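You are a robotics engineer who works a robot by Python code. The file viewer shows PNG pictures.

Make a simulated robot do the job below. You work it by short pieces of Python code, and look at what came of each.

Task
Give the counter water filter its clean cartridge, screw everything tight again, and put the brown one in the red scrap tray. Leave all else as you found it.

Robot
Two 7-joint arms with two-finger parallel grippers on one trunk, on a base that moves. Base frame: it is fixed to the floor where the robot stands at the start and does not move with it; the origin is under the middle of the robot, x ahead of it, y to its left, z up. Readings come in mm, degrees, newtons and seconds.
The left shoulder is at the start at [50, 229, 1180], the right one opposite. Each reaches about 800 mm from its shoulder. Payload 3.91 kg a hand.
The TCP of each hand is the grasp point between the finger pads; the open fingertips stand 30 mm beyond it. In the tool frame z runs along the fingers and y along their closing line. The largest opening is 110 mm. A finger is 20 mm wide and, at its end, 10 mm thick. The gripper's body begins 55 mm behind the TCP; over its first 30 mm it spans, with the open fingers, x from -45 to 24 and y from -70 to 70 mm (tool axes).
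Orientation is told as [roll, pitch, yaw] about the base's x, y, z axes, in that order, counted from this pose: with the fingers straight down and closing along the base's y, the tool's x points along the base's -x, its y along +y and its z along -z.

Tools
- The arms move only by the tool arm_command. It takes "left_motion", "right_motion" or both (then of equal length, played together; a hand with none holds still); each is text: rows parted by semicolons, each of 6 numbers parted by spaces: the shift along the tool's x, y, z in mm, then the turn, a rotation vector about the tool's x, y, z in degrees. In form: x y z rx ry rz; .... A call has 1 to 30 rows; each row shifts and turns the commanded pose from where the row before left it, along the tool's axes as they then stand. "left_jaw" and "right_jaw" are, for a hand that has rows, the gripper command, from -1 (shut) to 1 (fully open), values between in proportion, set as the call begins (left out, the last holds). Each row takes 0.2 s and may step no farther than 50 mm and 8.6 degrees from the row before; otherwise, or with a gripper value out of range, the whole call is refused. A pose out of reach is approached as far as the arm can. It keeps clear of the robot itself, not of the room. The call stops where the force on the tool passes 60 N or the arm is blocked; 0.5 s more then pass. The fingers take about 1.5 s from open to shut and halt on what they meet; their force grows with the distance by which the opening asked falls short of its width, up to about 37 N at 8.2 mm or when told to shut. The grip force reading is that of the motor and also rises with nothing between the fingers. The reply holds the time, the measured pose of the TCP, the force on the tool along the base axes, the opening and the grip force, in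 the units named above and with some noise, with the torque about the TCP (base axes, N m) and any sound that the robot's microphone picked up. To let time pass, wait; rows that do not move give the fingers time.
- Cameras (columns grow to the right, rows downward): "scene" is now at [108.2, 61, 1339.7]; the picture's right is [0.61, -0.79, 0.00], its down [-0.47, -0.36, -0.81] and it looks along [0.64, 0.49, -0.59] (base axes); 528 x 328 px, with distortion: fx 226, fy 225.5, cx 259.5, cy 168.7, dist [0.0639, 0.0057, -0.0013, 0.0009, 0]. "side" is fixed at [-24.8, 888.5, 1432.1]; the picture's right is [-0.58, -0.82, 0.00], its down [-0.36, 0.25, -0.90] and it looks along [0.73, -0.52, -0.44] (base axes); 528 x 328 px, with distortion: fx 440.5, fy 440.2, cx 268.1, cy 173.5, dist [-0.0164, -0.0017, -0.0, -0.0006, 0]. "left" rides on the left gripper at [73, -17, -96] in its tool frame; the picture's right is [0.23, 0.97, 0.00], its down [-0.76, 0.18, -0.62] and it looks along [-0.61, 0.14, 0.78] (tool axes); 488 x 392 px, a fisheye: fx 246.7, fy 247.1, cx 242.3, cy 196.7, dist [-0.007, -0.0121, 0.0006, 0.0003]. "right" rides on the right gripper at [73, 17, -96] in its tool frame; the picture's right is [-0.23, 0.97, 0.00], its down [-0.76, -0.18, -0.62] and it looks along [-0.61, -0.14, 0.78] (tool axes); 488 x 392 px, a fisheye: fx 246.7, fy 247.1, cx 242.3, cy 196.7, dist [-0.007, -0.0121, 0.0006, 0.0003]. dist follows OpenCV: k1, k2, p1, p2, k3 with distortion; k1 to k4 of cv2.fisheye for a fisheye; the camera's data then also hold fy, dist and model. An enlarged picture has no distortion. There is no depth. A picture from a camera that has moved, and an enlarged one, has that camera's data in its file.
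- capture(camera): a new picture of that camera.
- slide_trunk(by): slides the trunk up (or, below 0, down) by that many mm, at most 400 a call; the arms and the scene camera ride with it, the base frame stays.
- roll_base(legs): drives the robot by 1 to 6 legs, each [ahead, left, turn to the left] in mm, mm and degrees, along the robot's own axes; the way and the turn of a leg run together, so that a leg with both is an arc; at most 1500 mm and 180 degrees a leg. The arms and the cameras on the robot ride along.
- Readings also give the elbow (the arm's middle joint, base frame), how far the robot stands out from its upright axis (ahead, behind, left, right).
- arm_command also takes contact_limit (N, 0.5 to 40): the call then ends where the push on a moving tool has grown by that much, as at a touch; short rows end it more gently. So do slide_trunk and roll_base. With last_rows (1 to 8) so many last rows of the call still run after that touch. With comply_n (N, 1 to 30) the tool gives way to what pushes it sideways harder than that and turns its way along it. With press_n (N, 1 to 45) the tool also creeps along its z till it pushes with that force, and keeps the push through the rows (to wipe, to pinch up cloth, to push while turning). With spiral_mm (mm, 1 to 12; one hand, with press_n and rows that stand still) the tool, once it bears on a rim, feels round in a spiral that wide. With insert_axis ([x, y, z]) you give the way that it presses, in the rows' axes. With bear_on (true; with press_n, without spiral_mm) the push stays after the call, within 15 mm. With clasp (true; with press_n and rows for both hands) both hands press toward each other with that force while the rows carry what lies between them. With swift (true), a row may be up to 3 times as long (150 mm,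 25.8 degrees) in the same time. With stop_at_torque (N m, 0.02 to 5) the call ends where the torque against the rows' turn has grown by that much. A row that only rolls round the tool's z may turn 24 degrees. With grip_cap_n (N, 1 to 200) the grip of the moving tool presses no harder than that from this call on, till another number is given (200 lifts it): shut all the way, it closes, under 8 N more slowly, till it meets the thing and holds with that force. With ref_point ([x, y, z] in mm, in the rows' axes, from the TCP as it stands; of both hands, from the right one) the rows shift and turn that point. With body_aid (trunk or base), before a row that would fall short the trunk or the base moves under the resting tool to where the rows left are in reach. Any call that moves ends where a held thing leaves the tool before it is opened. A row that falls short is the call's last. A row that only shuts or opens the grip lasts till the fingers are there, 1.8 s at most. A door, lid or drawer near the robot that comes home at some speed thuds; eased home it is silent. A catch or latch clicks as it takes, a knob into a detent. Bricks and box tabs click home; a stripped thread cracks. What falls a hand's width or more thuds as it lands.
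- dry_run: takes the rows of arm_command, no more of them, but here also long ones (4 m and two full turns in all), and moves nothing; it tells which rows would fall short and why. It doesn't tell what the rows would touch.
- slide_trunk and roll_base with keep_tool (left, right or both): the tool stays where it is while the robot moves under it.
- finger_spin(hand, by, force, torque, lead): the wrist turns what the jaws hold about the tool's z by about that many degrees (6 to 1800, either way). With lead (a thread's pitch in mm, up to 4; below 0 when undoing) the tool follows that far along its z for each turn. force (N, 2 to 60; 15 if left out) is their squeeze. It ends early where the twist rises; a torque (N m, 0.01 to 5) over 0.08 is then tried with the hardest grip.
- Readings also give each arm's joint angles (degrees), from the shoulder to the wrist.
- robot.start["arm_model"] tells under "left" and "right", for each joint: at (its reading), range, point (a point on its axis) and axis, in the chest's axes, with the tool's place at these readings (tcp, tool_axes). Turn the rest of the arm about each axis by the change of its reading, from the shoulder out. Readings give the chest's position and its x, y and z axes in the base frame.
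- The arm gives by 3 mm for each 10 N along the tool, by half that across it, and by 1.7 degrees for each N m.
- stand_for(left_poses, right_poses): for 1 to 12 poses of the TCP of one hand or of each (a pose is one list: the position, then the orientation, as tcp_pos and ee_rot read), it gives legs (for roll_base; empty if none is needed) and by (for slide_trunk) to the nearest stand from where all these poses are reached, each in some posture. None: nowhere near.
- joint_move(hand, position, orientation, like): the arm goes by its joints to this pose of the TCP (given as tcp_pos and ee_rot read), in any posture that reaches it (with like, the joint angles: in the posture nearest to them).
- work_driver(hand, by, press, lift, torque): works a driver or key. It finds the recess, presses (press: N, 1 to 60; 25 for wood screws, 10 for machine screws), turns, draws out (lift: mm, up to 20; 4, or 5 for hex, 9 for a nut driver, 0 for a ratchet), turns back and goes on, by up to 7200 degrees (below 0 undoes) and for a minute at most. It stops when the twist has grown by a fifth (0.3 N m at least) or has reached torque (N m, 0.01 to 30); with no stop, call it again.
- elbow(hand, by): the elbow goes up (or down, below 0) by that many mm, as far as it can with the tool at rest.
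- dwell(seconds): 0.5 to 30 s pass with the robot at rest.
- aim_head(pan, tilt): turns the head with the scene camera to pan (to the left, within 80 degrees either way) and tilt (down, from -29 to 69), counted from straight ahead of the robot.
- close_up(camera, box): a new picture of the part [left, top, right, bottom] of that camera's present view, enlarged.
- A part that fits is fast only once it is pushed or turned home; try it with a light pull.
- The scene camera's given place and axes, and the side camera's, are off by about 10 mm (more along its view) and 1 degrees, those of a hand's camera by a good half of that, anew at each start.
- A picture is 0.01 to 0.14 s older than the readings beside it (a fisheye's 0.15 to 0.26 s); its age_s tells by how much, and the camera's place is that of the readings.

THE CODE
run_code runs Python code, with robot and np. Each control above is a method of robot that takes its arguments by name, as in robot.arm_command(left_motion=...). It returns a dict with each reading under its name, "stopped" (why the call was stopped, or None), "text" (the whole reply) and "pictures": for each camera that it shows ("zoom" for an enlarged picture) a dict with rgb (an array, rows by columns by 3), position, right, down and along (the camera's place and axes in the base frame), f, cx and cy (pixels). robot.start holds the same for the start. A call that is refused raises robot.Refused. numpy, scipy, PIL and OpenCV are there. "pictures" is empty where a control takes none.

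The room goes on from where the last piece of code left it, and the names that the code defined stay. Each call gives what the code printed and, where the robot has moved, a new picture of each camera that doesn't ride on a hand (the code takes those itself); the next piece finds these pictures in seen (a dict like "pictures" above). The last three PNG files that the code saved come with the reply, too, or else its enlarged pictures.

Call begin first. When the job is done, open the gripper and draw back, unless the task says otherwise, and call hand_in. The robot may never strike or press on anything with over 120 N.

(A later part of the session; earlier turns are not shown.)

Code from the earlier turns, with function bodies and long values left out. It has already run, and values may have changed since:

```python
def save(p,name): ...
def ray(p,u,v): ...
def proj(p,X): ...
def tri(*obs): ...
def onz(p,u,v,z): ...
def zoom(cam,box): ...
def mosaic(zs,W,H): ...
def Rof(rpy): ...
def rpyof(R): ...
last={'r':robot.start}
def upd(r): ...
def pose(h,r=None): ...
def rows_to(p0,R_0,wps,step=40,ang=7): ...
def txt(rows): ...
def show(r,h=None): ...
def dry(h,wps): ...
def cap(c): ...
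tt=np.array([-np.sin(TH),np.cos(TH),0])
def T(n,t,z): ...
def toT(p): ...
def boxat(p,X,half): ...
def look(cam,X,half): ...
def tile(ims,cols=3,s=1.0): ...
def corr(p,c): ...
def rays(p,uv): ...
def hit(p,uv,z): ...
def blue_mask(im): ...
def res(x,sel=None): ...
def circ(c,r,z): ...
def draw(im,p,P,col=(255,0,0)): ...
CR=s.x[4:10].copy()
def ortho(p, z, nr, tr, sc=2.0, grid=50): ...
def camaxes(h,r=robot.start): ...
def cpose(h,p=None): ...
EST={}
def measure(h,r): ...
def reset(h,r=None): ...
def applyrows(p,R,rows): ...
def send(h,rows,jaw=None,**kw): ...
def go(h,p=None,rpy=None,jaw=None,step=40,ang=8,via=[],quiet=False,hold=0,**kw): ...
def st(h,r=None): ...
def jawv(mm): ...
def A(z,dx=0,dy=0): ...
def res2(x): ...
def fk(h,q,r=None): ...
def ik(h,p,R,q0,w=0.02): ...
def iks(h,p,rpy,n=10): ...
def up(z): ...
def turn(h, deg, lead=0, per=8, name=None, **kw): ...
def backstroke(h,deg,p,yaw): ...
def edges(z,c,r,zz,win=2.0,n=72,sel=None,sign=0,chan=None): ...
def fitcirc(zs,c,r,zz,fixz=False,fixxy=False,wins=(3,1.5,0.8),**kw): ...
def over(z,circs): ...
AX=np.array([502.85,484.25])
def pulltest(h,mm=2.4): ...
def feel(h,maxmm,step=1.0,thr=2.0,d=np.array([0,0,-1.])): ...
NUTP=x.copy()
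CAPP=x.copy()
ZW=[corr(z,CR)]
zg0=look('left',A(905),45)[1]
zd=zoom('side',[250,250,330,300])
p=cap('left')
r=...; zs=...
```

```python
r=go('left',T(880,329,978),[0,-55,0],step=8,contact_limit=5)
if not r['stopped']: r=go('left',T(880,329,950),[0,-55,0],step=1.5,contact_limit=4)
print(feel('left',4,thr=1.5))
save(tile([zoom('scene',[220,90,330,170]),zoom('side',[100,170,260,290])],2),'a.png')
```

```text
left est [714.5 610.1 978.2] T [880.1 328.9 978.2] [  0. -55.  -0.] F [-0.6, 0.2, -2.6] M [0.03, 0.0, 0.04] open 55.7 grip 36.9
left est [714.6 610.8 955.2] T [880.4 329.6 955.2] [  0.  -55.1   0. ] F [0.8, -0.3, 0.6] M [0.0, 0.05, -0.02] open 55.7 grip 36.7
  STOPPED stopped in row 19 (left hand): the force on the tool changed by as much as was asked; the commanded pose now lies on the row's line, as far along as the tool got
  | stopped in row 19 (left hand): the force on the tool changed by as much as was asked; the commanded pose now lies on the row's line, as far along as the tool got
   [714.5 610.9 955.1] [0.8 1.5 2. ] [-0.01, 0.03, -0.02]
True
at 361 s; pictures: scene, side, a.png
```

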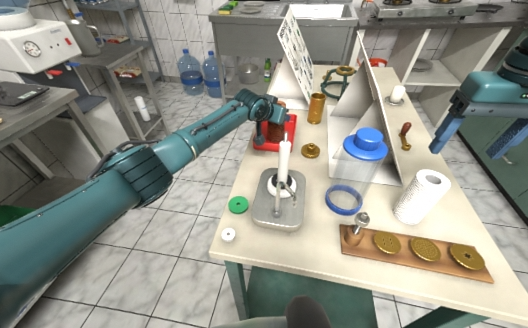

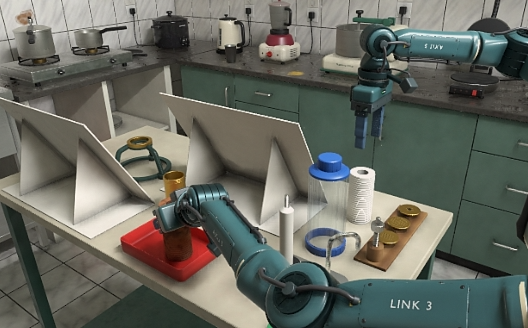

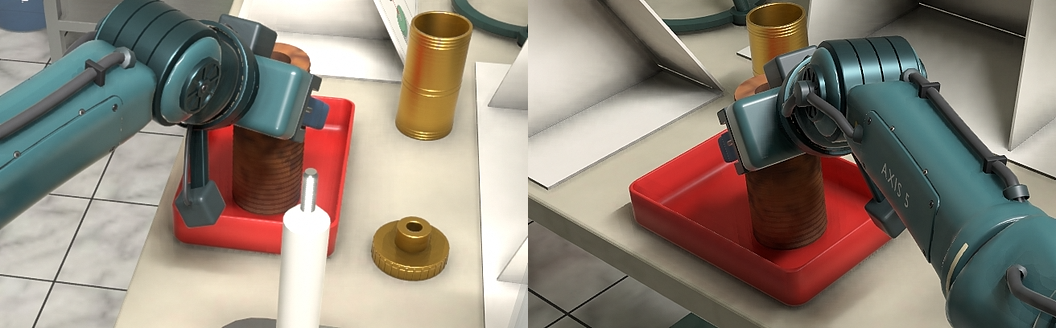

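```python
r=go('left',jaw=jawv(90),hold=6)
p0=EST['left'][0].copy(); zt_=EST['left'][1][:,2].copy()
r=go('left',p0-zt_*60+[0,0,30],step=10,contact_limit=5)
r=go('left',T(800,370,1150),[0,-55,-10],step=25)
r=go('left',T(638,500,1080),[0,-55,-70],via=[(T(700,480,1150),[0,-55,-50])],jaw=1)
for yaw in(-70,):
    r=go('right',T(622,-30,1090),[0,0,yaw],hold=2); p,z=look('right',T(625,-28,984),55); ZW.append(corr(z,CR))
o,d=ray(ZW[0],301,224); print(toT(onz(ZW[0],301,224,984)))
c0=onz(ZW[0],301,224,984)
wb,e=fitcirc(ZW,c0,14,984,sign=1); print(wb,e,toT(wb[:3]))
wo,e=fitcirc(ZW,wb,29,wb[2]); print(wo,e)
save(tile([over(z,[wb,wo]) for z in ZW],2),'a.png')
```

```text
left est [714.5 611.  954.5] T [880.4 329.8 954.5] [  0.  -55.1  -0. ] F [0.4, -0.4, 1.4] M [0.01, 0.0, -0.01] open 90.1 grip 0.0
left est [ 665.   610.8 1018.5] T [ 833.8  346.6 1018.5] [  0.  -55.2  -0.1] F [0.1, -0.1, 0.3] M [0.01, -0.03, -0.05] open 90.1 grip 0.1
left est [ 624.7  621.5 1149.9] T [ 799.6  370.4 1149.9] [ -0. -55. -10.] F [0.5, -0.1, -0.5] M [0.0, 0.03, 0.01] open 90.1 grip 0.2
left est [ 429.5  687.5 1079.4] T [ 638.7  499.1 1079.4] [  0.1 -55.1 -70.2] F [0.7, 0.4, -0.6] M [0.0, -0.02, 0.03] open 109.8 grip 0.0
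right est [ 594.6  184.4 1090.4] T [ 621.9  -30.1 1090.4] [  0.1   0.1 -70. ] F [0.3, -0.2, -0.2] M [0.0, 0.02, -0.02] open 75.9 grip 0.1
[626.8 -20.5 984. ]
[597.84 194.87 981.95  14.1 ] 0.22 [628.4 -21.4 982. ]
[597.46 195.1  982.2   29.03] 0.14
at 373 s; pictures: scene, side, a.png
```

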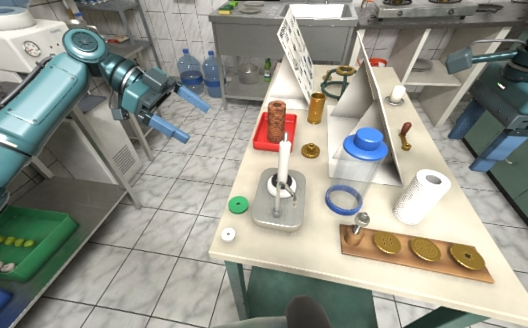

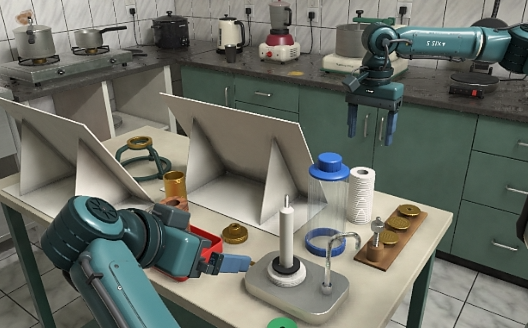

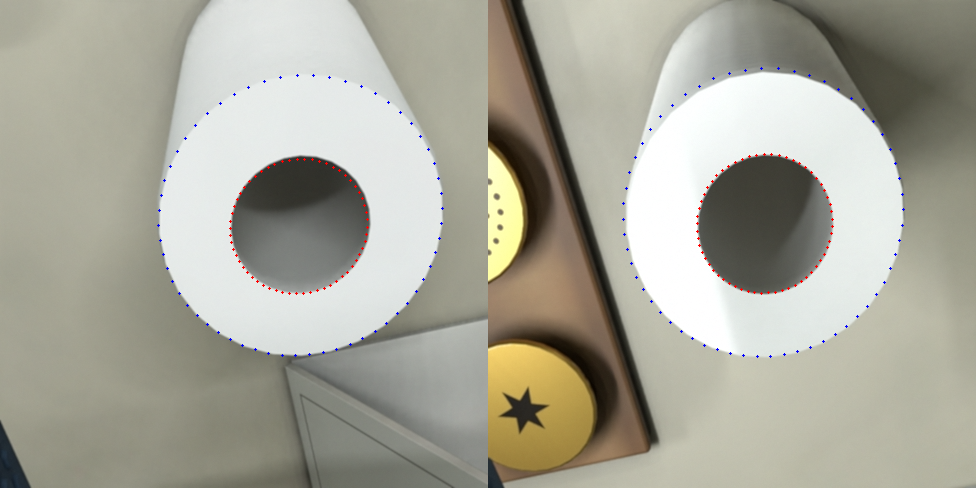

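```python
W=np.array([597.6,195.0,0])
r=go('right',W+[0,0,1040],[0,0,20],hold=1)
p,z=look('right',W+[0,0,983],70); z=corr(z,CR); x,e=fitcirc([z],W,14.1,983,fixz=True,sign=1); pt,Rt=cpose('right',p)
print(x,e,'in tool',(Rt.T@(x[:3]-pt)).round(2), 'est-based',(EST['right'][0]+EST['right'][1]@(Rt.T@(x[:3]-pt))).round(2))
r=go('right',W+[0,0,969],[0,0,20],step=8,contact_limit=4)
if not r['stopped']:
    r=go('right',jaw=-1,hold=6)
    WZ=EST['right'][0][2]
    r=go('right',W+[0,0,1000],[0,0,20],step=5,contact_limit=10)
    r=go('right',W+[0,0,1215],[0,0,20],step=25)
save(tile([over(z,[x]),cap('right')],2),'a.png')
```

```text
right est [ 597.6  194.9 1040.2] T [ 628.3  -21.2 1040.2] [ 0.1  0.1 20. ] F [0.5, 0.0, 0.1] M [0.0, -0.01, -0.03] open 75.9 grip 0.1
[597.14 195.34 983.    13.81] 0.4 in tool [ 1.11  1.54 57.64] est-based [595.93 196.02 982.52]
right est [ 597.9  194.3 1014.9] T [ 628.3  -21.9 1014.9] [-0.1 -0.  20. ] F [-0.6, -0.2, 0.0] M [0.02, -0.06, 0.02] open 75.9 grip 0.0
  STOPPED stopped in row 5 (right hand): the force on the tool changed by as much as was asked; the commanded pose now lies on the row's line, as far along as the tool got
  | stopped in row 5 (right hand): the force on the tool changed by as much as was asked; the commanded pose now lies on the row's line, as far along as the tool got
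at 378 s; pictures: scene, side, a.png
```

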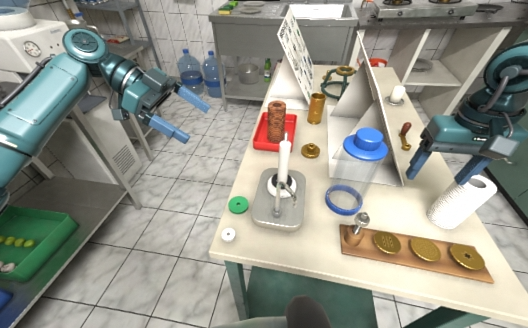

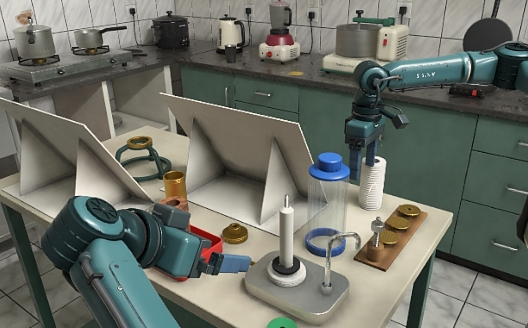

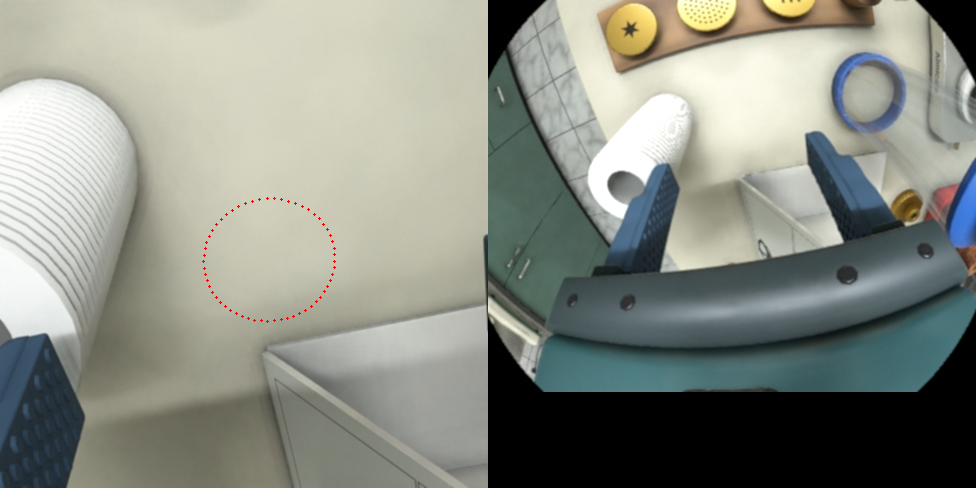

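```python
print(last['r']['text'])
p=cap('right')
save(tile([zoom('scene',[400,130,528,250]),zoom('side',[330,130,430,225]),zoom('right',[80,70,240,230]),up(look('left',T(630,-60,930),30)[1])],2),'a.png')
```

```text
time_s: 378.5
left_tcp_pos: [430.7, 686.4, 1078.9]
left_ee_rot: [0.0, -55.0, -70.2]
left_wrist_force: [-0.2, 0.2, 0.2]
left_moment: [-0.05, -0.02, -0.02]
left_opening: 109.8
left_grip_force: 0.0
left_joint angles: [56.9, 47.3, -33.6, 78.2, 113.2, -93.0, -63.9]
left_elbow: [97.7, 783.5, 1078.4]
right_tcp_pos: [597.6, 194.1, 1015.2]
right_ee_rot: [0.0, 0.0, 20.0]
right_wrist_force: [-0.6, -0.2, 0.0]
right_moment: [0.02, -0.06, 0.02]
right_opening: 75.9
right_grip_force: 0.0
right_joint angles: [101.1, 50.0, -102.2, 91.2, -83.0, 86.2, -139.4]
right_elbow: [435.0, -53.3, 1222.7]
right joints allow a turn about the tool's z of: [310.0, -30.0]
trunk travel left (down, up): [-406.0, 97.0]
robot x, y, heading: [30.2, 275.9, 20.1]
stands out: [587.0, 295.0, 520.0, 521.0]
chest position: [30.3, 279.4, 1185.5]
chest axes: [[0.9372, 0.3489, 0.0002], [-0.3489, 0.9372, -0.0001], [-0.0002, 0.0, 1.0]]
head pan, tilt: [9.9, 45.0]
stopped in row 5 (right hand): the force on the tool changed by as much as was asked; the commanded pose now lies on the row's line, as far along as the tool got
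at 378 s; pictures: a.png
```

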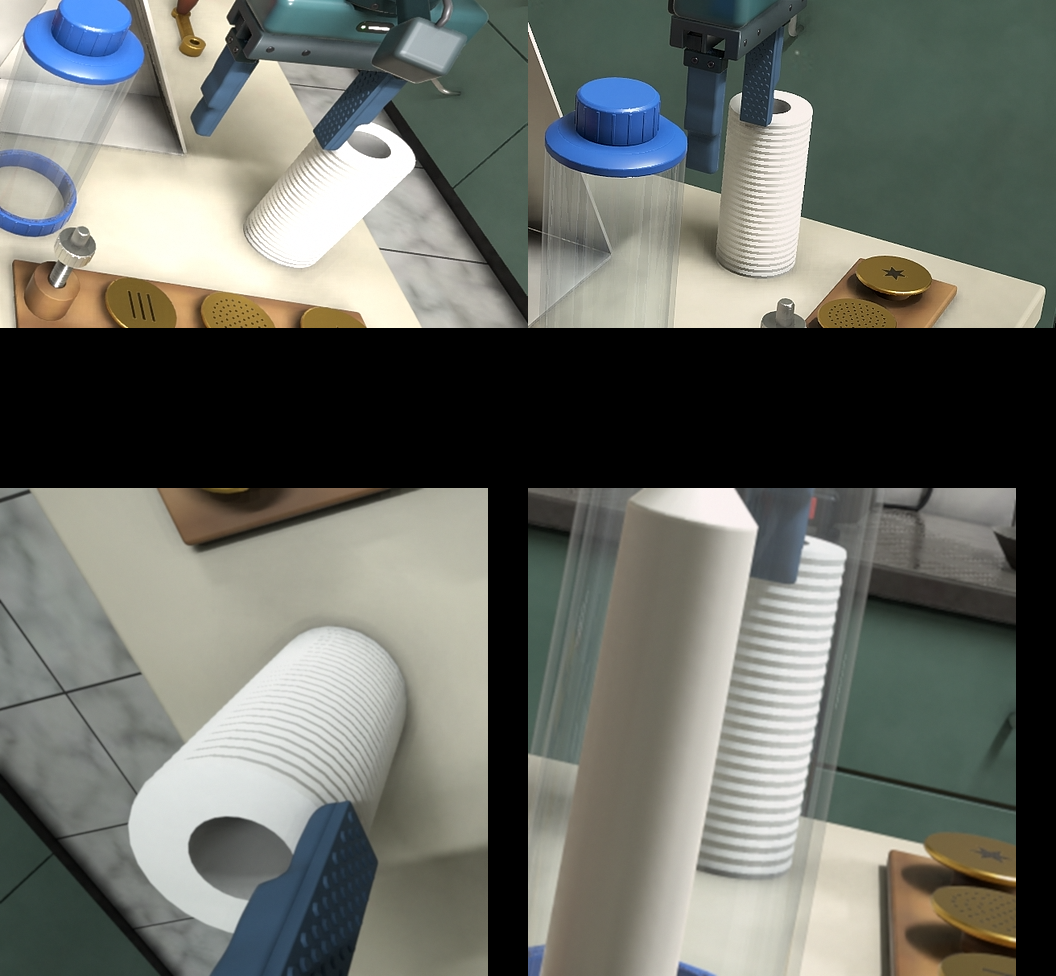

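```python
pc=corr(cap('right'),CR); c0=onz(pc,137,184,984); print(toT(c0))
r=go('right',EST['right'][0]+[0,0,45],step=8)
r=go('right',[c0[0],c0[1],1050],[0,0,20],step=15,hold=2)
p,z=look('right',c0,70); z=corr(z,CR); x,e=fitcirc([z],c0,14.1,983.5,fixz=True,sign=1,wins=(5,2,0.8)); pt,Rt=cpose('right',p)
print(x,e,'in tool',(Rt.T@(x[:3]-pt)).round(2), 'est-based',(EST['right'][0]+EST['right'][1]@(Rt.T@(x[:3]-pt))).round(2))
xo,e=fitcirc([z],x,29,983.5,fixz=True); print(xo,e)
save(tile([over(z,[x,xo]),p],2),'a.png')
```

```text
[624.9 -95.5 984. ]
right est [ 597.6  194.2 1059.6] T [ 628.   -21.9 1059.6] [-0. -0. 20.] F [0.2, -0.2, 0.6] M [0.04, -0.01, 0.0] open 75.9 grip 0.1
right est [ 619.9  123.7 1049.7] T [ 624.8  -95.7 1049.7] [ 0. -0. 20.] F [-1.0, -1.3, 0.0] M [0.01, -0.03, 0.0] open 75.9 grip 0.1
[625.26 126.4  983.5   14.04] 0.05 in tool [-5.58  1.26 65.18] est-based [624.69 126.87 984.55]
[625.22 126.4  983.5   28.68] 0.07
at 382 s; pictures: scene, side, a.png
```

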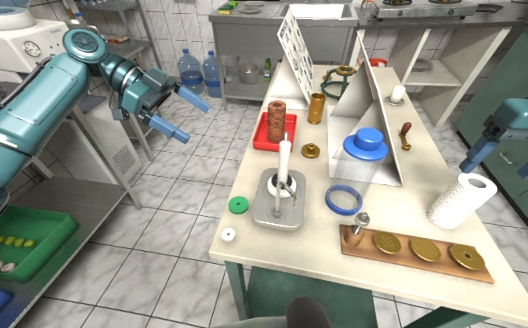

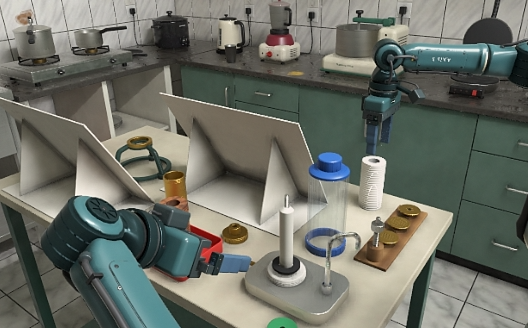

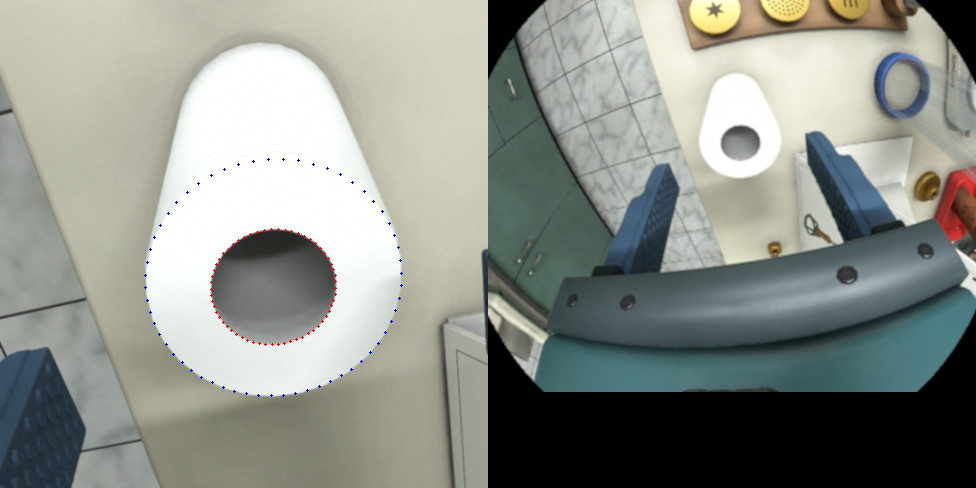

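```python
def intool(h,X,r,zz,half=70,fixz=True,**kw):
    p,z=look(h,[X[0],X[1],zz],half); z=corr(z,CR); pt,Rt=cpose(h,p)
    x,e=fitcirc([z],X,r,zz,fixz=fixz,**kw); loc=Rt.T@(x[:3]-pt)
    print('circle',x,e,'tool',loc.round(2),'est-based',(EST[h][0]+EST[h][1]@loc).round(2))
    return x,e,loc,z
W=np.array([625.0,126.6,0])
r=go('right',W+[0,0,1025],[0,0,20],step=15,hold=2)
x,e,loc,z=intool('right',W,14.1,983.5,sign=1)
if e<0.15 and np.hypot(*loc[:2])<2.5:
    r=go('right',W+[0,0,969],[0,0,20],step=8,contact_limit=4)
    if not r['stopped']:
        r=go('right',jaw=-1,hold=6)
        WZ=EST['right'][0][2]
        r=go('right',W+[0,0,1000],[0,0,20],step=5,contact_limit=10)
        r=go('right',W+[0,0,1215],[0,0,20],step=25)
save(tile([over(z,[x]),cap('right')],2),'a.png')
```

```text
right est [ 625.1  126.8 1025.1] T [ 630.8  -94.7 1025.1] [ 0.  0. 20.] F [-0.9, 0.2, -0.9] M [-0.01, 0.0, -0.01] open 75.9 grip 0.0
circle [625.89 126.42 983.5   14.14] 0.04 tool [ 0.05 -0.47 41.63] est-based [625.22 126.33 983.5 ]
right est [625.1 126.5 969. ] T [630.7 -94.9 969. ] [ 0.  0. 20.] F [0.3, 0.0, -0.5] M [-0.01, -0.02, 0.02] open 75.9 grip 0.1
right est [625.2 126.5 969.1] T [630.7 -95.  969.1] [ 0.  0. 20.] F [0.9, -0.4, -0.2] M [0.02, -0.01, -0.02] open 56.2 grip 36.5
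right est [ 624.9  126.8 1000. ] T [ 630.5  -94.5 1000. ] [ 0. -0. 20.] F [-0.3, 0.5, -0.9] M [-0.01, 0.01, 0.0] open 56.2 grip 36.4
right est [ 624.7  126.5 1214.9] T [ 630.3  -94.8 1214.9] [ 0. -0. 20.] F [0.3, 0.3, -1.0] M [0.0, 0.02, -0.03] open 56.2 grip 36.8
at 391 s; pictures: scene, side, a.png
```

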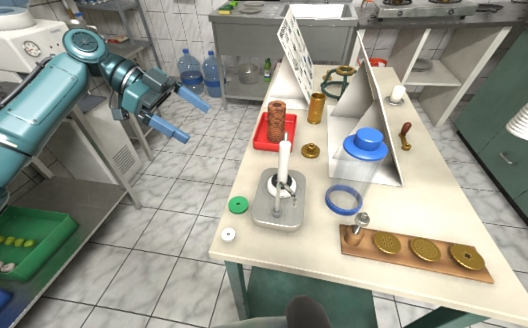

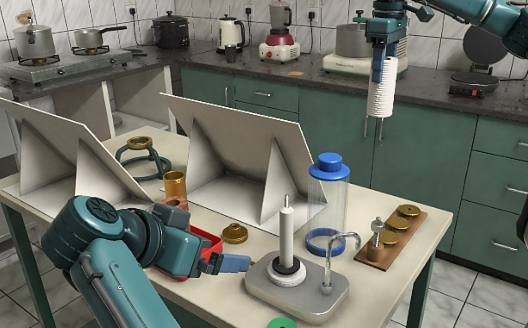

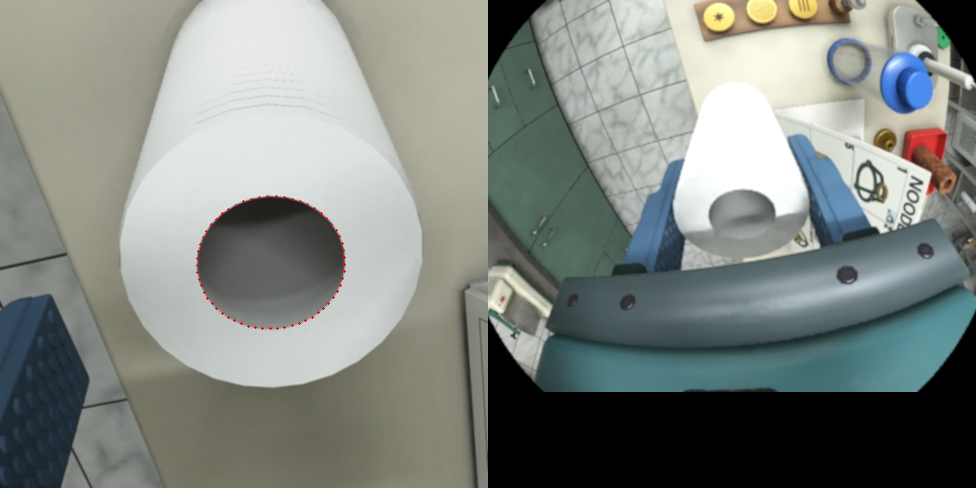

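```python
r=go('right',A(1225),[0,0,20],via=[(T(620,-90,1228),[0,0,20])],step=25)
r=go('right',A(1178),[0,0,20],step=12,hold=2,contact_limit=5)
zl=look('left',A(1050),45)[1]
ps=cap('scene'); zs=zoom('scene',boxat(ps,A(1050),40))
save(tile([up(zl),zs,cap('right')],3),'a.png')
```

```text
right est [ 501.5  486.3 1223.9] T [ 637.6  285.4 1223.9] [-0.1  0.  20. ] F [0.2, 0.9, -0.6] M [0.01, -0.01, -0.02] open 56.2 grip 36.6
right est [ 503.3  483.8 1178.1] T [ 638.5  282.5 1178.1] [-0. -0. 20.] F [0.3, -0.3, -0.4] M [-0.03, -0.01, 0.0] open 56.2 grip 36.8
at 397 s; pictures: scene, side, a.png
```

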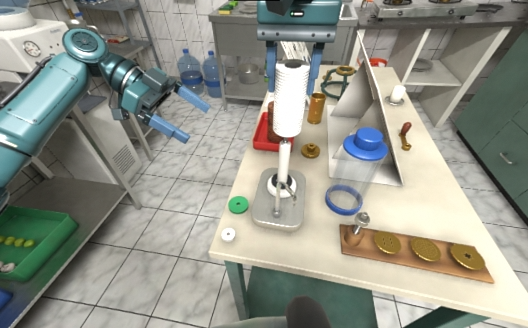

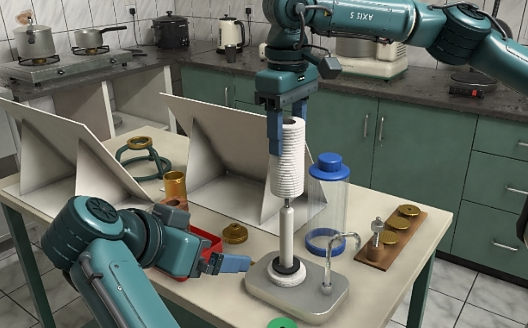

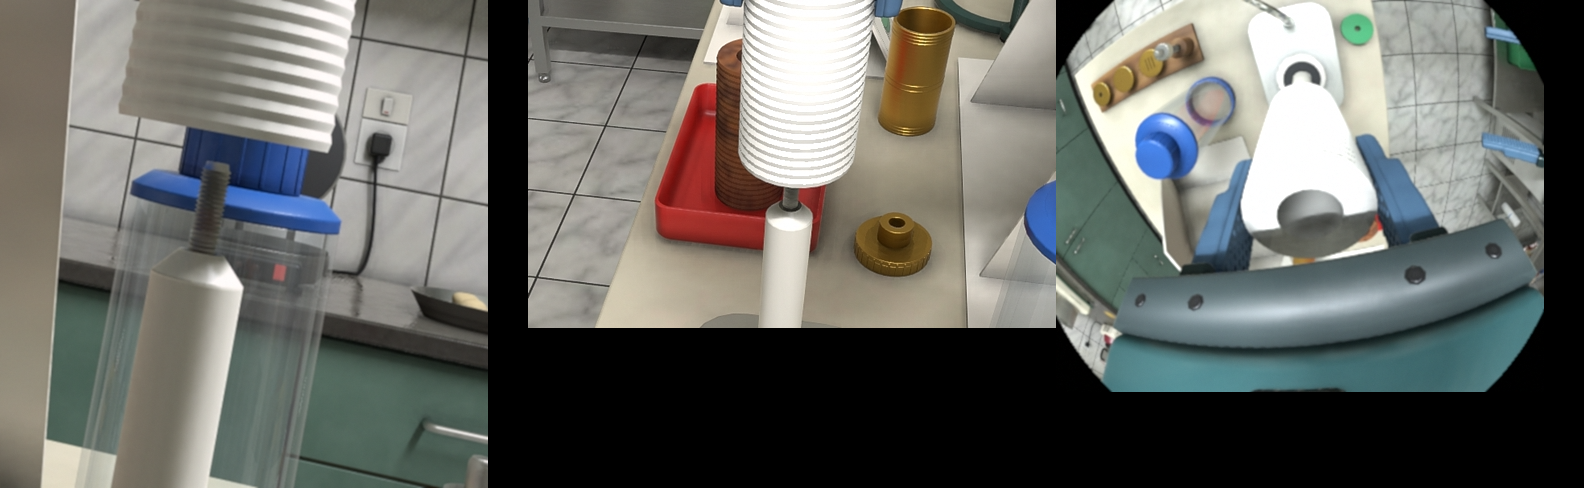

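```python
r=go('right',A(1125),[0,0,20],step=4,contact_limit=6)
if not r['stopped']: r=go('right',A(1030),[0,0,20],step=8,contact_limit=6)
if not r['stopped']:
    r=go('right',A(1026),[0,0,20],step=2,contact_limit=4); print(feel('right',8,thr=3))
zl=look('left',A(910),40)[1]; zl2=look('left',A(1030),40)[1]
save(tile([up(zl),up(zl2),cap('right')],3),'a.png')
```

```text
right est [ 503.3  483.7 1125.4] T [ 638.3  282.4 1125.4] [ 0. -0. 20.] F [-0.5, 0.2, -0.5] M [0.07, 0.04, 0.0] open 56.2 grip 37.0
right est [ 503.1  484.2 1030.1] T [ 638.4  282.9 1030.1] [-0. -0. 20.] F [-0.9, -0.4, -0.5] M [0.0, 0.01, 0.0] open 56.2 grip 36.9
right est [ 503.   484.4 1026.1] T [ 638.3  283.2 1026.1] [-0.  0. 20.] F [-0.4, -0.2, -0.9] M [0.0, -0.02, 0.01] open 56.2 grip 36.9
   [ 503.1  484.6 1025.1] [ 0.6  0.6 -1.1] [0.0, -0.02, 0.01]
   [ 503.1  484.6 1024.3] [ 0.1  0.4 -0.6] [-0.01, 0.01, 0.0]
   [ 503.2  484.6 1023.5] [ 0.7  0.6 -0.6] [-0.03, 0.02, -0.01]
   [ 503.2  484.7 1022.8] [0.7 0.6 2.4] [0.0, 0.01, -0.01]
   [ 503.2  484.7 1022.2] [0.7 0.2 4.1] [-0.03, 0.03, 0.02]
True
at 411 s; pictures: scene, side, a.png
```

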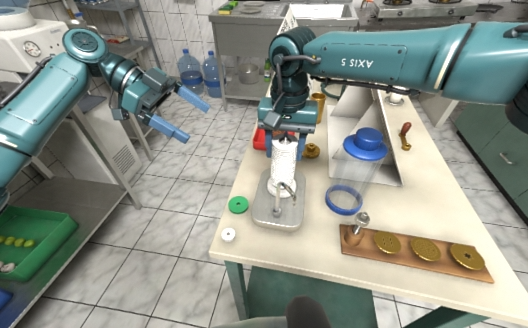

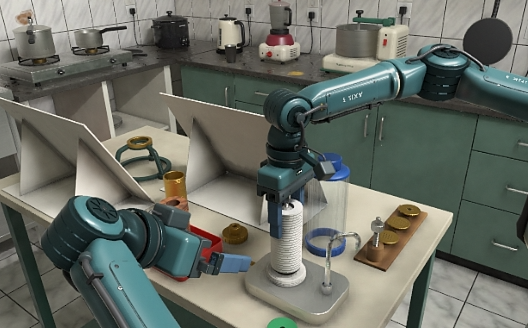

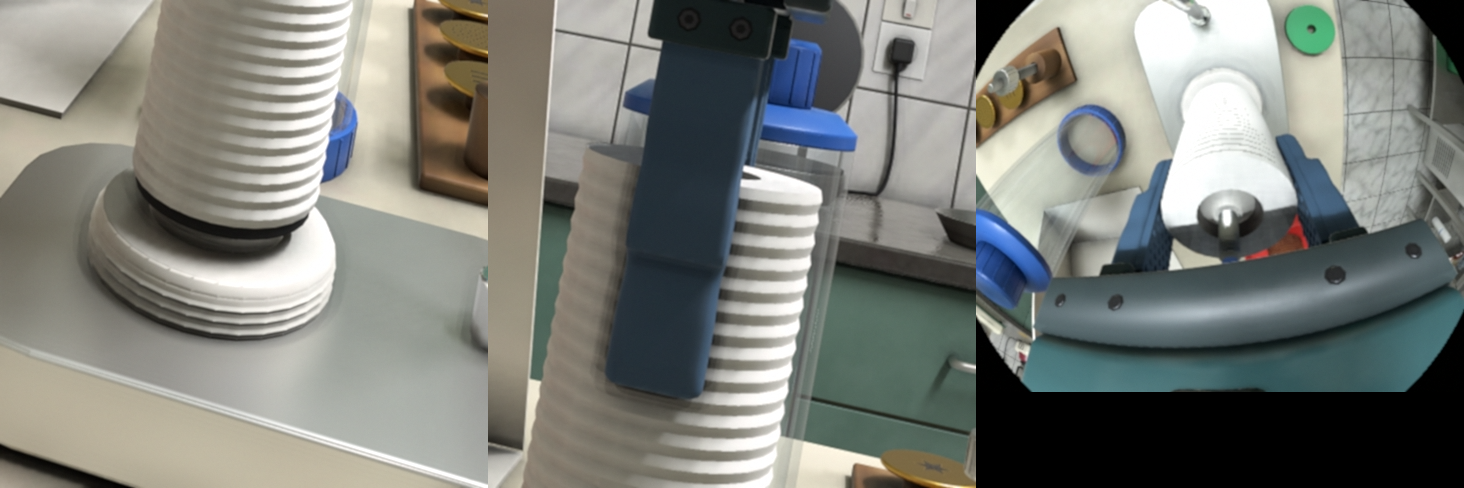

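```python
r=go('right',EST['right'][0]+[0,0,0.8],jaw=jawv(72),hold=5)
r=go('right',A(1115),[0,0,20],step=12,contact_limit=5,hold=2)
x,e,loc,z1_=intool('right',AX,2.9,1058,half=45,wins=(1.2,0.6))
reset('left'); r=go('left',T(560,640,960),[0,-55,-70])
r=upd(robot.slide_trunk(by=85)); print(r['chest position']); reset('left'); reset('right')
r=go('right',T(580,386,1140),[0,0,-70],jaw=jawv(66))
r=go('right',[CAPP[0],CAPP[1],930],[0,0,-70],step=20,hold=2,contact_limit=6)
x2,e,loc,z=intool('right',CAPP,26.1,868,half=65)
save(tile([over(z1_,[x]),over(z,[x2])],2),'a.png')
```

```text
right est [ 503.2  484.8 1023. ] T [ 638.7  283.4 1023. ] [-0.  -0.  20.1] F [0.7, 1.0, 0.4] M [0.0, -0.03, 0.01] open 72.0 grip 0.0
right est [ 503.   484.2 1114.9] T [ 638.2  282.9 1114.9] [-0.  0. 20.] F [0.2, 0.2, 0.3] M [0.02, 0.02, -0.02] open 72.0 grip 0.1
circle [ 502.59  483.83 1058.      3.11] 0.26 tool [ 0.92  0.2  56.66] est-based [ 502.04  484.05 1058.2 ]
left est [306.  793.3 960.4] T [558.9 640.8 960.4] [  0.  -55.1 -70.1] F [0.1, 0.2, 0.0] M [-0.01, 0.02, -0.01] open 109.8 grip 0.1
[30.8, 279.2, 1268.4]
right est [ 412.2  560.8 1140.5] T [ 579.2  386.  1140.5] [  0.    0.  -70.1] F [0.4, -0.2, 0.1] M [-0.03, 0.0, 0.01] open 66.2 grip 0.1
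right est [413.1 561.9 931.5] T [580.4 386.7 931.5] [  0.   -0.  -70.1] F [0.5, -0.7, -0.9] M [-0.01, -0.03, 0.0] open 66.2 grip 0.1
circle [411.84 561.24 868.    26.13] 0.09 tool [-0.79 -1.58 65.18] est-based [411.93 560.63 866.28]
at 433 s; pictures: scene, side, a.png
```

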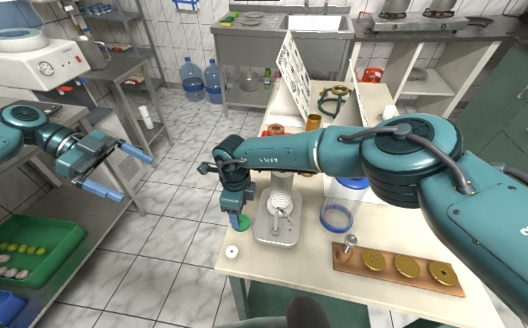

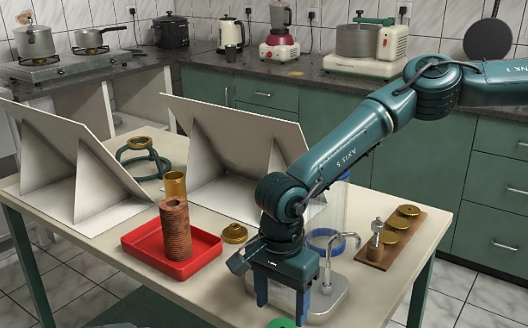

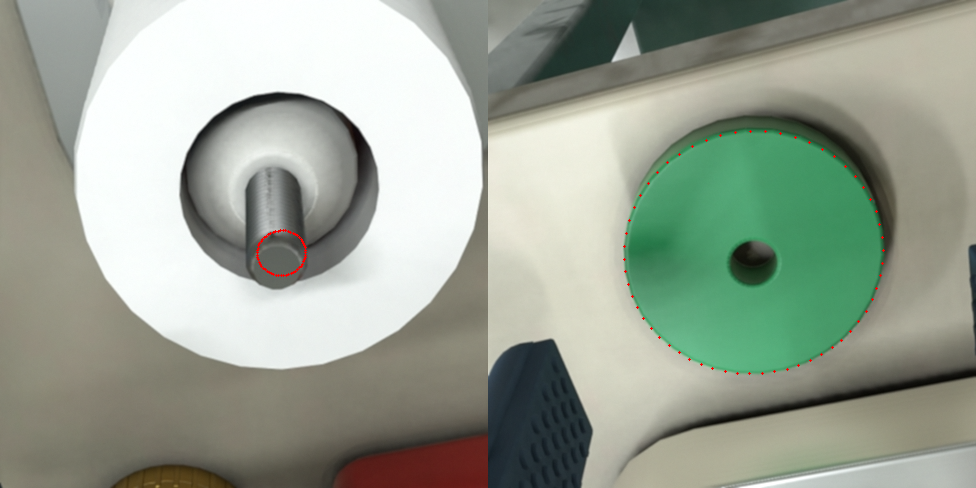

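```python
G=np.array([412.2,560.8,0])
r=go('right',G+[0,0,898],[0,0,-70],step=8,contact_limit=4)
r=go('right',G+[0,0,890.7],[0,0,-70],step=1.5,contact_limit=3,hold=2)
r=go('right',jaw=-1,hold=7)
GZ=EST['right'][0][2]
r=go('right',G+[0,0,910],[0,0,-70],step=4,contact_limit=8)
r=go('right',G+[0,0,1125],[0,0,-70],step=25)
r=go('right',A(1125),[0,0,20],step=25,hold=2)
reset('left'); r=go('left',T(638,470,1065),[0,-55,-70],hold=2)
p=cap('right'); pt,Rt=cpose('right',p); zh=corr(zoom('right',boxat(p,pt+Rt@[0,0,35],70)),CR)
zl=look('left',A(1070),40)[1]
save(tile([zh,up(zl)],2),'a.png')
```

```text
right est [412.5 561.  897.8] T [579.5 386.1 897.8] [  0.    0.  -70.1] F [0.5, 1.4, -0.5] M [0.02, 0.02, -0.03] open 66.2 grip 0.0
right est [412.4 561.2 890.7] T [579.5 386.3 890.7] [  0.   -0.  -70.1] F [1.1, 0.4, -0.1] M [0.03, 0.01, 0.02] open 66.2 grip 0.1
right est [412.5 561.3 890.5] T [579.6 386.4 890.5] [  0.   -0.  -70.1] F [-0.3, 0.2, 0.2] M [-0.02, 0.0, 0.0] open 49.6 grip 36.9
right est [411.9 560.6 910.1] T [578.8 385.9 910.1] [  0.   0. -70.] F [-0.4, -0.2, -0.4] M [0.0, 0.03, -0.05] open 49.6 grip 37.2
right est [ 412.   560.7 1125.1] T [ 579.   385.9 1125.1] [  0.  -0. -70.] F [-0.3, 0.0, -0.6] M [-0.01, -0.04, -0.04] open 49.6 grip 37.2
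right est [ 503.2  483.6 1124.4] T [ 638.2  282.3 1124.4] [ 0.1 -0.  20. ] F [-0.4, -0.9, -1.5] M [0.04, 0.0, 0.02] open 49.6 grip 36.7
left est [ 437.3  660.5 1065.1] T [ 636.8  471.1 1065.1] [ -0.1 -55.  -69.8] F [0.7, -0.3, -1.0] M [0.0, 0.0, 0.0] open 109.8 grip 0.0
at 447 s; pictures: scene, side, a.png
```

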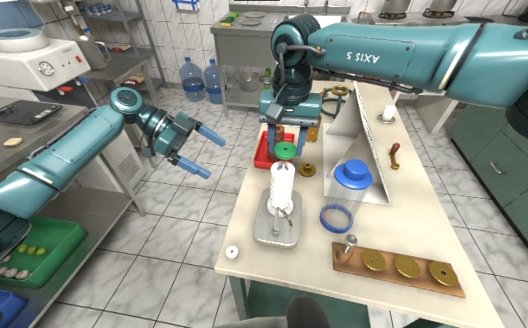

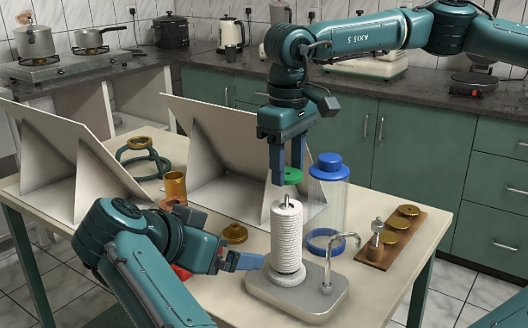

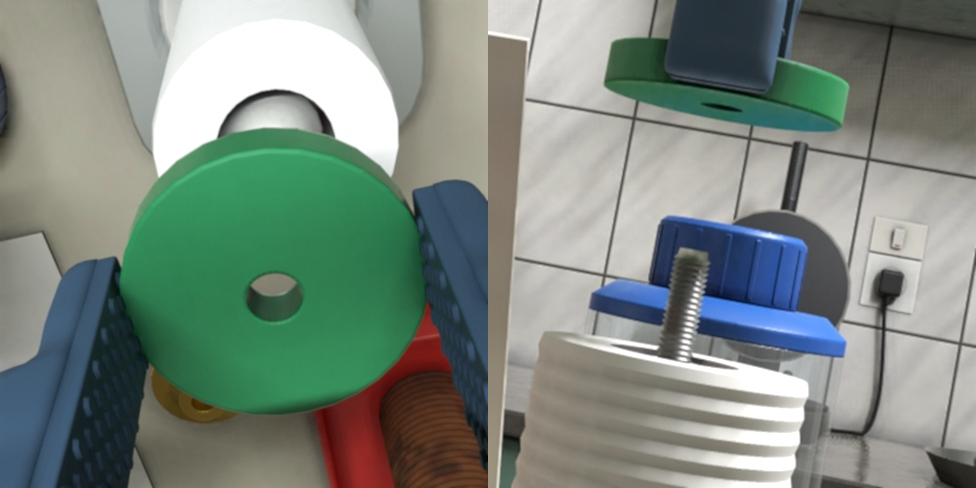

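```python
x,e=fitcirc([zh],pt,4.8,pt[2]-22.7,fixz=True,wins=(1.5,0.8)); xo,e2=fitcirc([zh],pt,26,pt[2]-22.7,fixz=True,wins=(1.5,0.8))
print(x,e,(Rt.T@(x[:3]-pt)).round(2),xo,e2,(Rt.T@(xo[:3]-pt)).round(2))
locG=Rt.T@(x[:3]-pt)
r=go('right',A(1094),[0,0,20],step=6,hold=2,contact_limit=4)
zl=look('left',A(1058),20)[1]
p=cap('right'); pt,Rt=cpose('right',p); zh2=corr(zoom('right',boxat(p,pt+Rt@[0,0,40],70)),CR)
ps=cap('scene'); zs=zoom('scene',boxat(ps,A(1058),22)); zd=zoom('side',[262,180,312,215])
save(tile([over(zh,[x,xo]),zh2,up(zl),zs,zd],3),'a.png')
```

```text
[ 503.7   484.28 1101.76    4.86] 0.04 [-0.18  0.25 22.7 ] [ 503.72  484.25 1101.76   26.4 ] 0.11 [-0.19  0.22 22.7 ]
right est [ 503.   484.4 1094. ] T [ 638.3  283.1 1094. ] [ 0.1 -0.1 20. ] F [0.8, -0.5, -0.1] M [0.0, -0.02, 0.0] open 49.6 grip 37.4
at 449 s; pictures: scene, side, a.png
```

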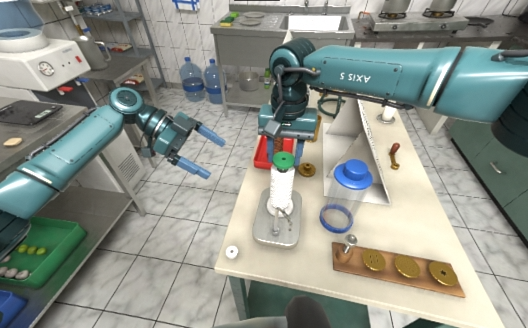

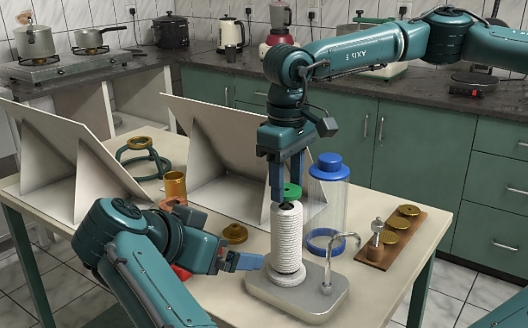

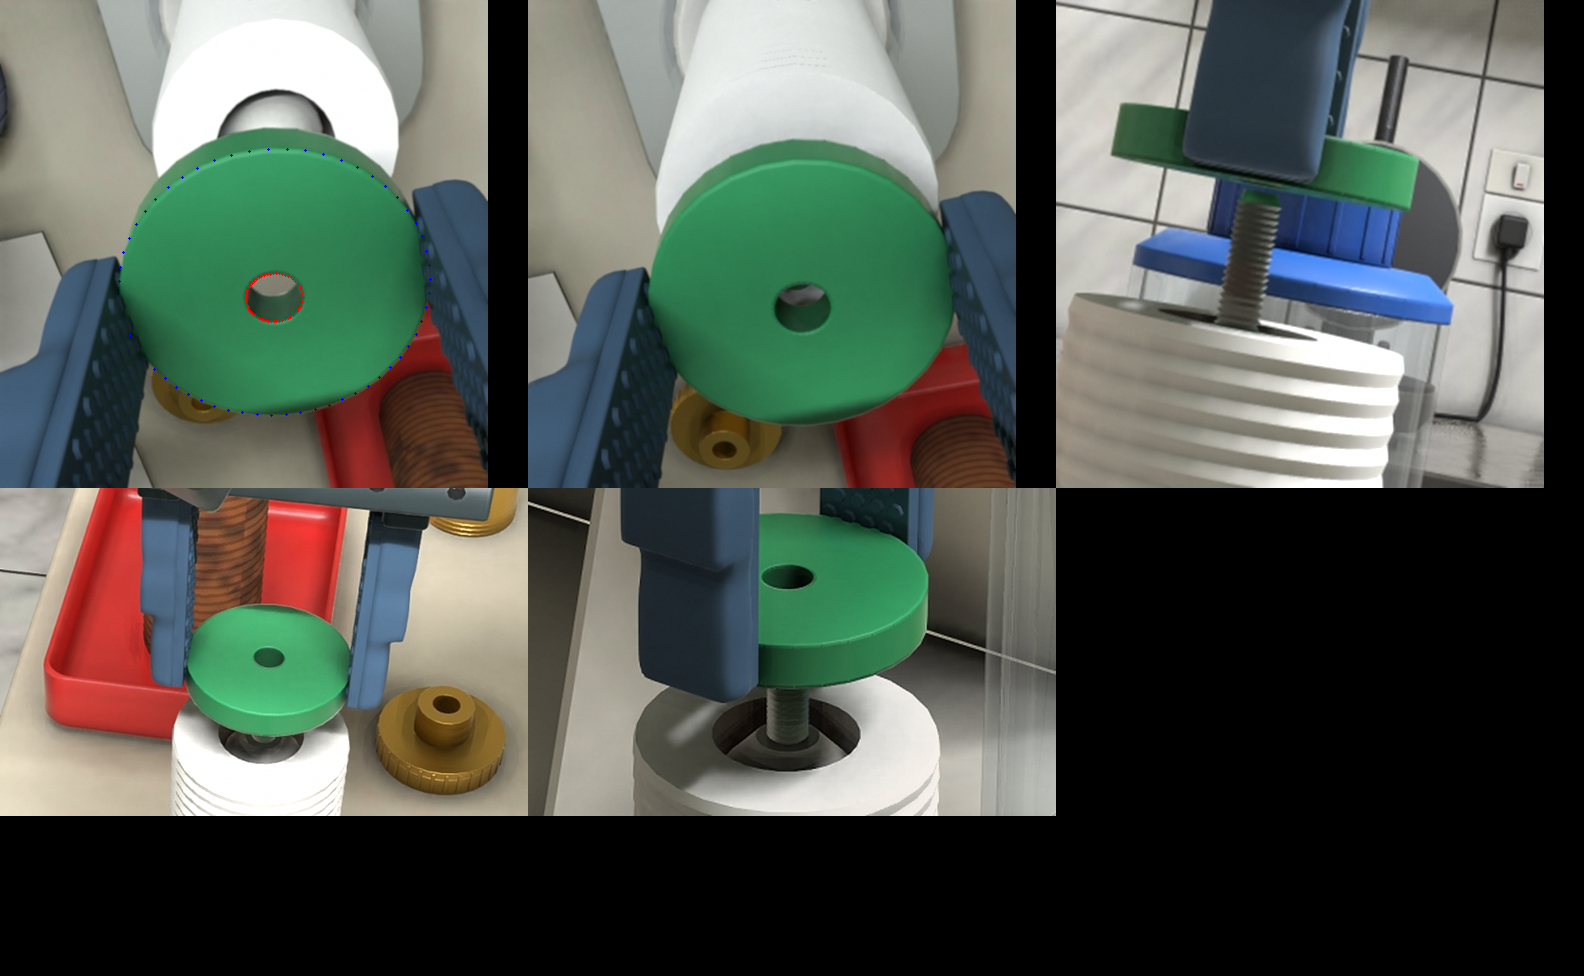

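```python
r=go('right',A(1072.5,0.1,0.1),[0,0,20],step=1.5,contact_limit=4)
if not r['stopped']: print(feel('right',7,thr=3))
zl=look('left',A(1048),20)[1]
p=cap('right'); pt,Rt=cpose('right',p); zh2=corr(zoom('right',boxat(p,pt+Rt@[0,0,25],70)),CR)
save(tile([zh2,up(zl)],2),'a.png')
```

```text
right est [ 502.9  484.4 1072.9] T [ 638.3  283.2 1072.9] [ 0.1 -0.  20. ] F [-0.4, 0.4, -0.4] M [0.02, 0.01, -0.02] open 49.6 grip 36.2
   [ 502.9  484.4 1072.2] [ 0.3 -0.1 -0.6] [-0.02, -0.02, 0.0]
   [ 503.   484.4 1071.2] [ 0.2 -1.2 -0.3] [0.0, 0.02, -0.02]
   [ 503.   484.4 1070.2] [ 0.1 -0.8 -0.3] [-0.02, 0.01, -0.02]
   [ 503.   484.4 1069.3] [ 0.6 -1.   1.5] [-0.06, 0.02, 0.05]
   [ 502.9  484.4 1068.5] [ 0.8 -0.8  1.9] [-0.05, 0.0, 0.0]
   [ 502.8  484.6 1067.8] [ 0.3 -2.   6.3] [0.07, 0.12, 0.03]
True
at 458 s; pictures: scene, side, a.png
```

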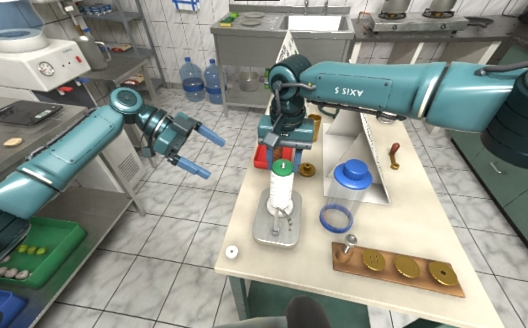

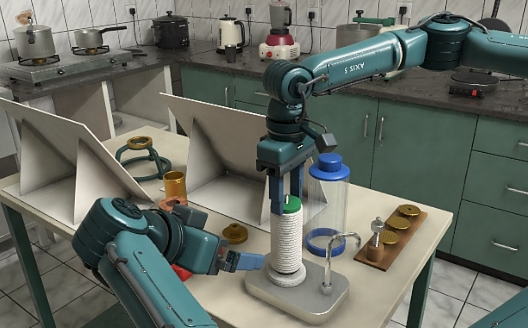

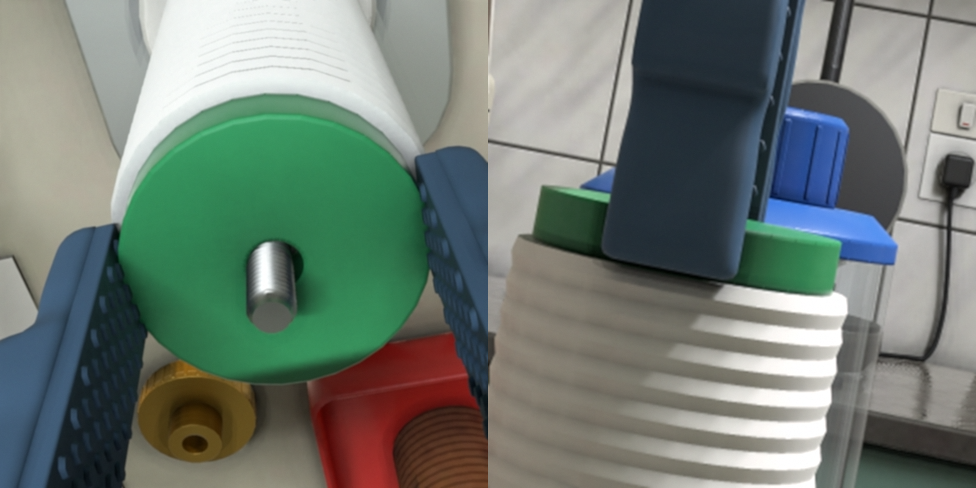

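```python
r=go('right',EST['right'][0]+[0,0,1.2]-0.7*tt,hold=2)
r=go('right',jaw=jawv(66),hold=5)
r=go('right',A(1110),[0,0,20],step=10,hold=2,contact_limit=5)
x,e,loc,z1_=intool('right',AX,26.1,1046,half=55,wins=(1.5,0.8))
reset('left'); r=go('left',T(560,640,1040),[0,-55,-70])
reset('right')
r=go('right',T(492,386,1125),[0,0,20],jaw=jawv(44))
r=go('right',[NUTP[0],NUTP[1],925],[0,0,20],step=20,hold=2,contact_limit=6)
x2,e,loc,z=intool('right',NUTP,4.38,872.6,half=45,sign=1)
save(tile([over(z1_,[x]),over(z,[x2])],2),'a.png')
```

```text
right est [ 502.9  484.2 1069. ] T [ 638.2  283.  1069. ] [ 0.  -0.1 20.1] F [0.6, -1.4, 3.0] M [0.06, 0.01, 0.0] open 49.6 grip 36.7
right est [ 503.   484.3 1068.8] T [ 638.3  283.  1068.8] [-0.  -0.  20.1] F [0.0, -0.3, 0.2] M [0.02, -0.01, 0.0] open 66.4 grip 0.0
right est [ 502.8  484.1 1110. ] T [ 638.   282.9 1110. ] [-0.  0. 20.] F [-0.4, 0.6, -0.3] M [-0.02, 0.01, 0.01] open 66.4 grip 0.1
circle [ 503.18  483.81 1046.     26.53] 0.09 tool [-0.79  1.07 64.09] est-based [ 503.18  485.33 1045.92]
left est [ 308.4  793.4 1040.2] T [ 561.1  640.  1040.2] [ -0.1 -55.  -69.8] F [-0.4, -0.1, -0.2] M [0.03, 0.01, 0.02] open 109.8 grip 0.1
right est [ 330.8  531.7 1124.5] T [ 492.7  386.5 1124.5] [-0. -0. 20.] F [0.5, -0.4, 0.5] M [0.0, 0.01, -0.01] open 44.4 grip 0.0
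right est [328.7 532.1 925.4] T [490.9 387.6 925.4] [-0.  0. 20.] F [0.4, -0.1, 0.7] M [0.0, 0.02, -0.02] open 44.4 grip 0.0
circle [329.29 532.11 872.6    4.41] 0.04 tool [-0.44 -0.79 52.79] est-based [329.38 531.45 872.61]
at 475 s; pictures: scene, side, a.png
```

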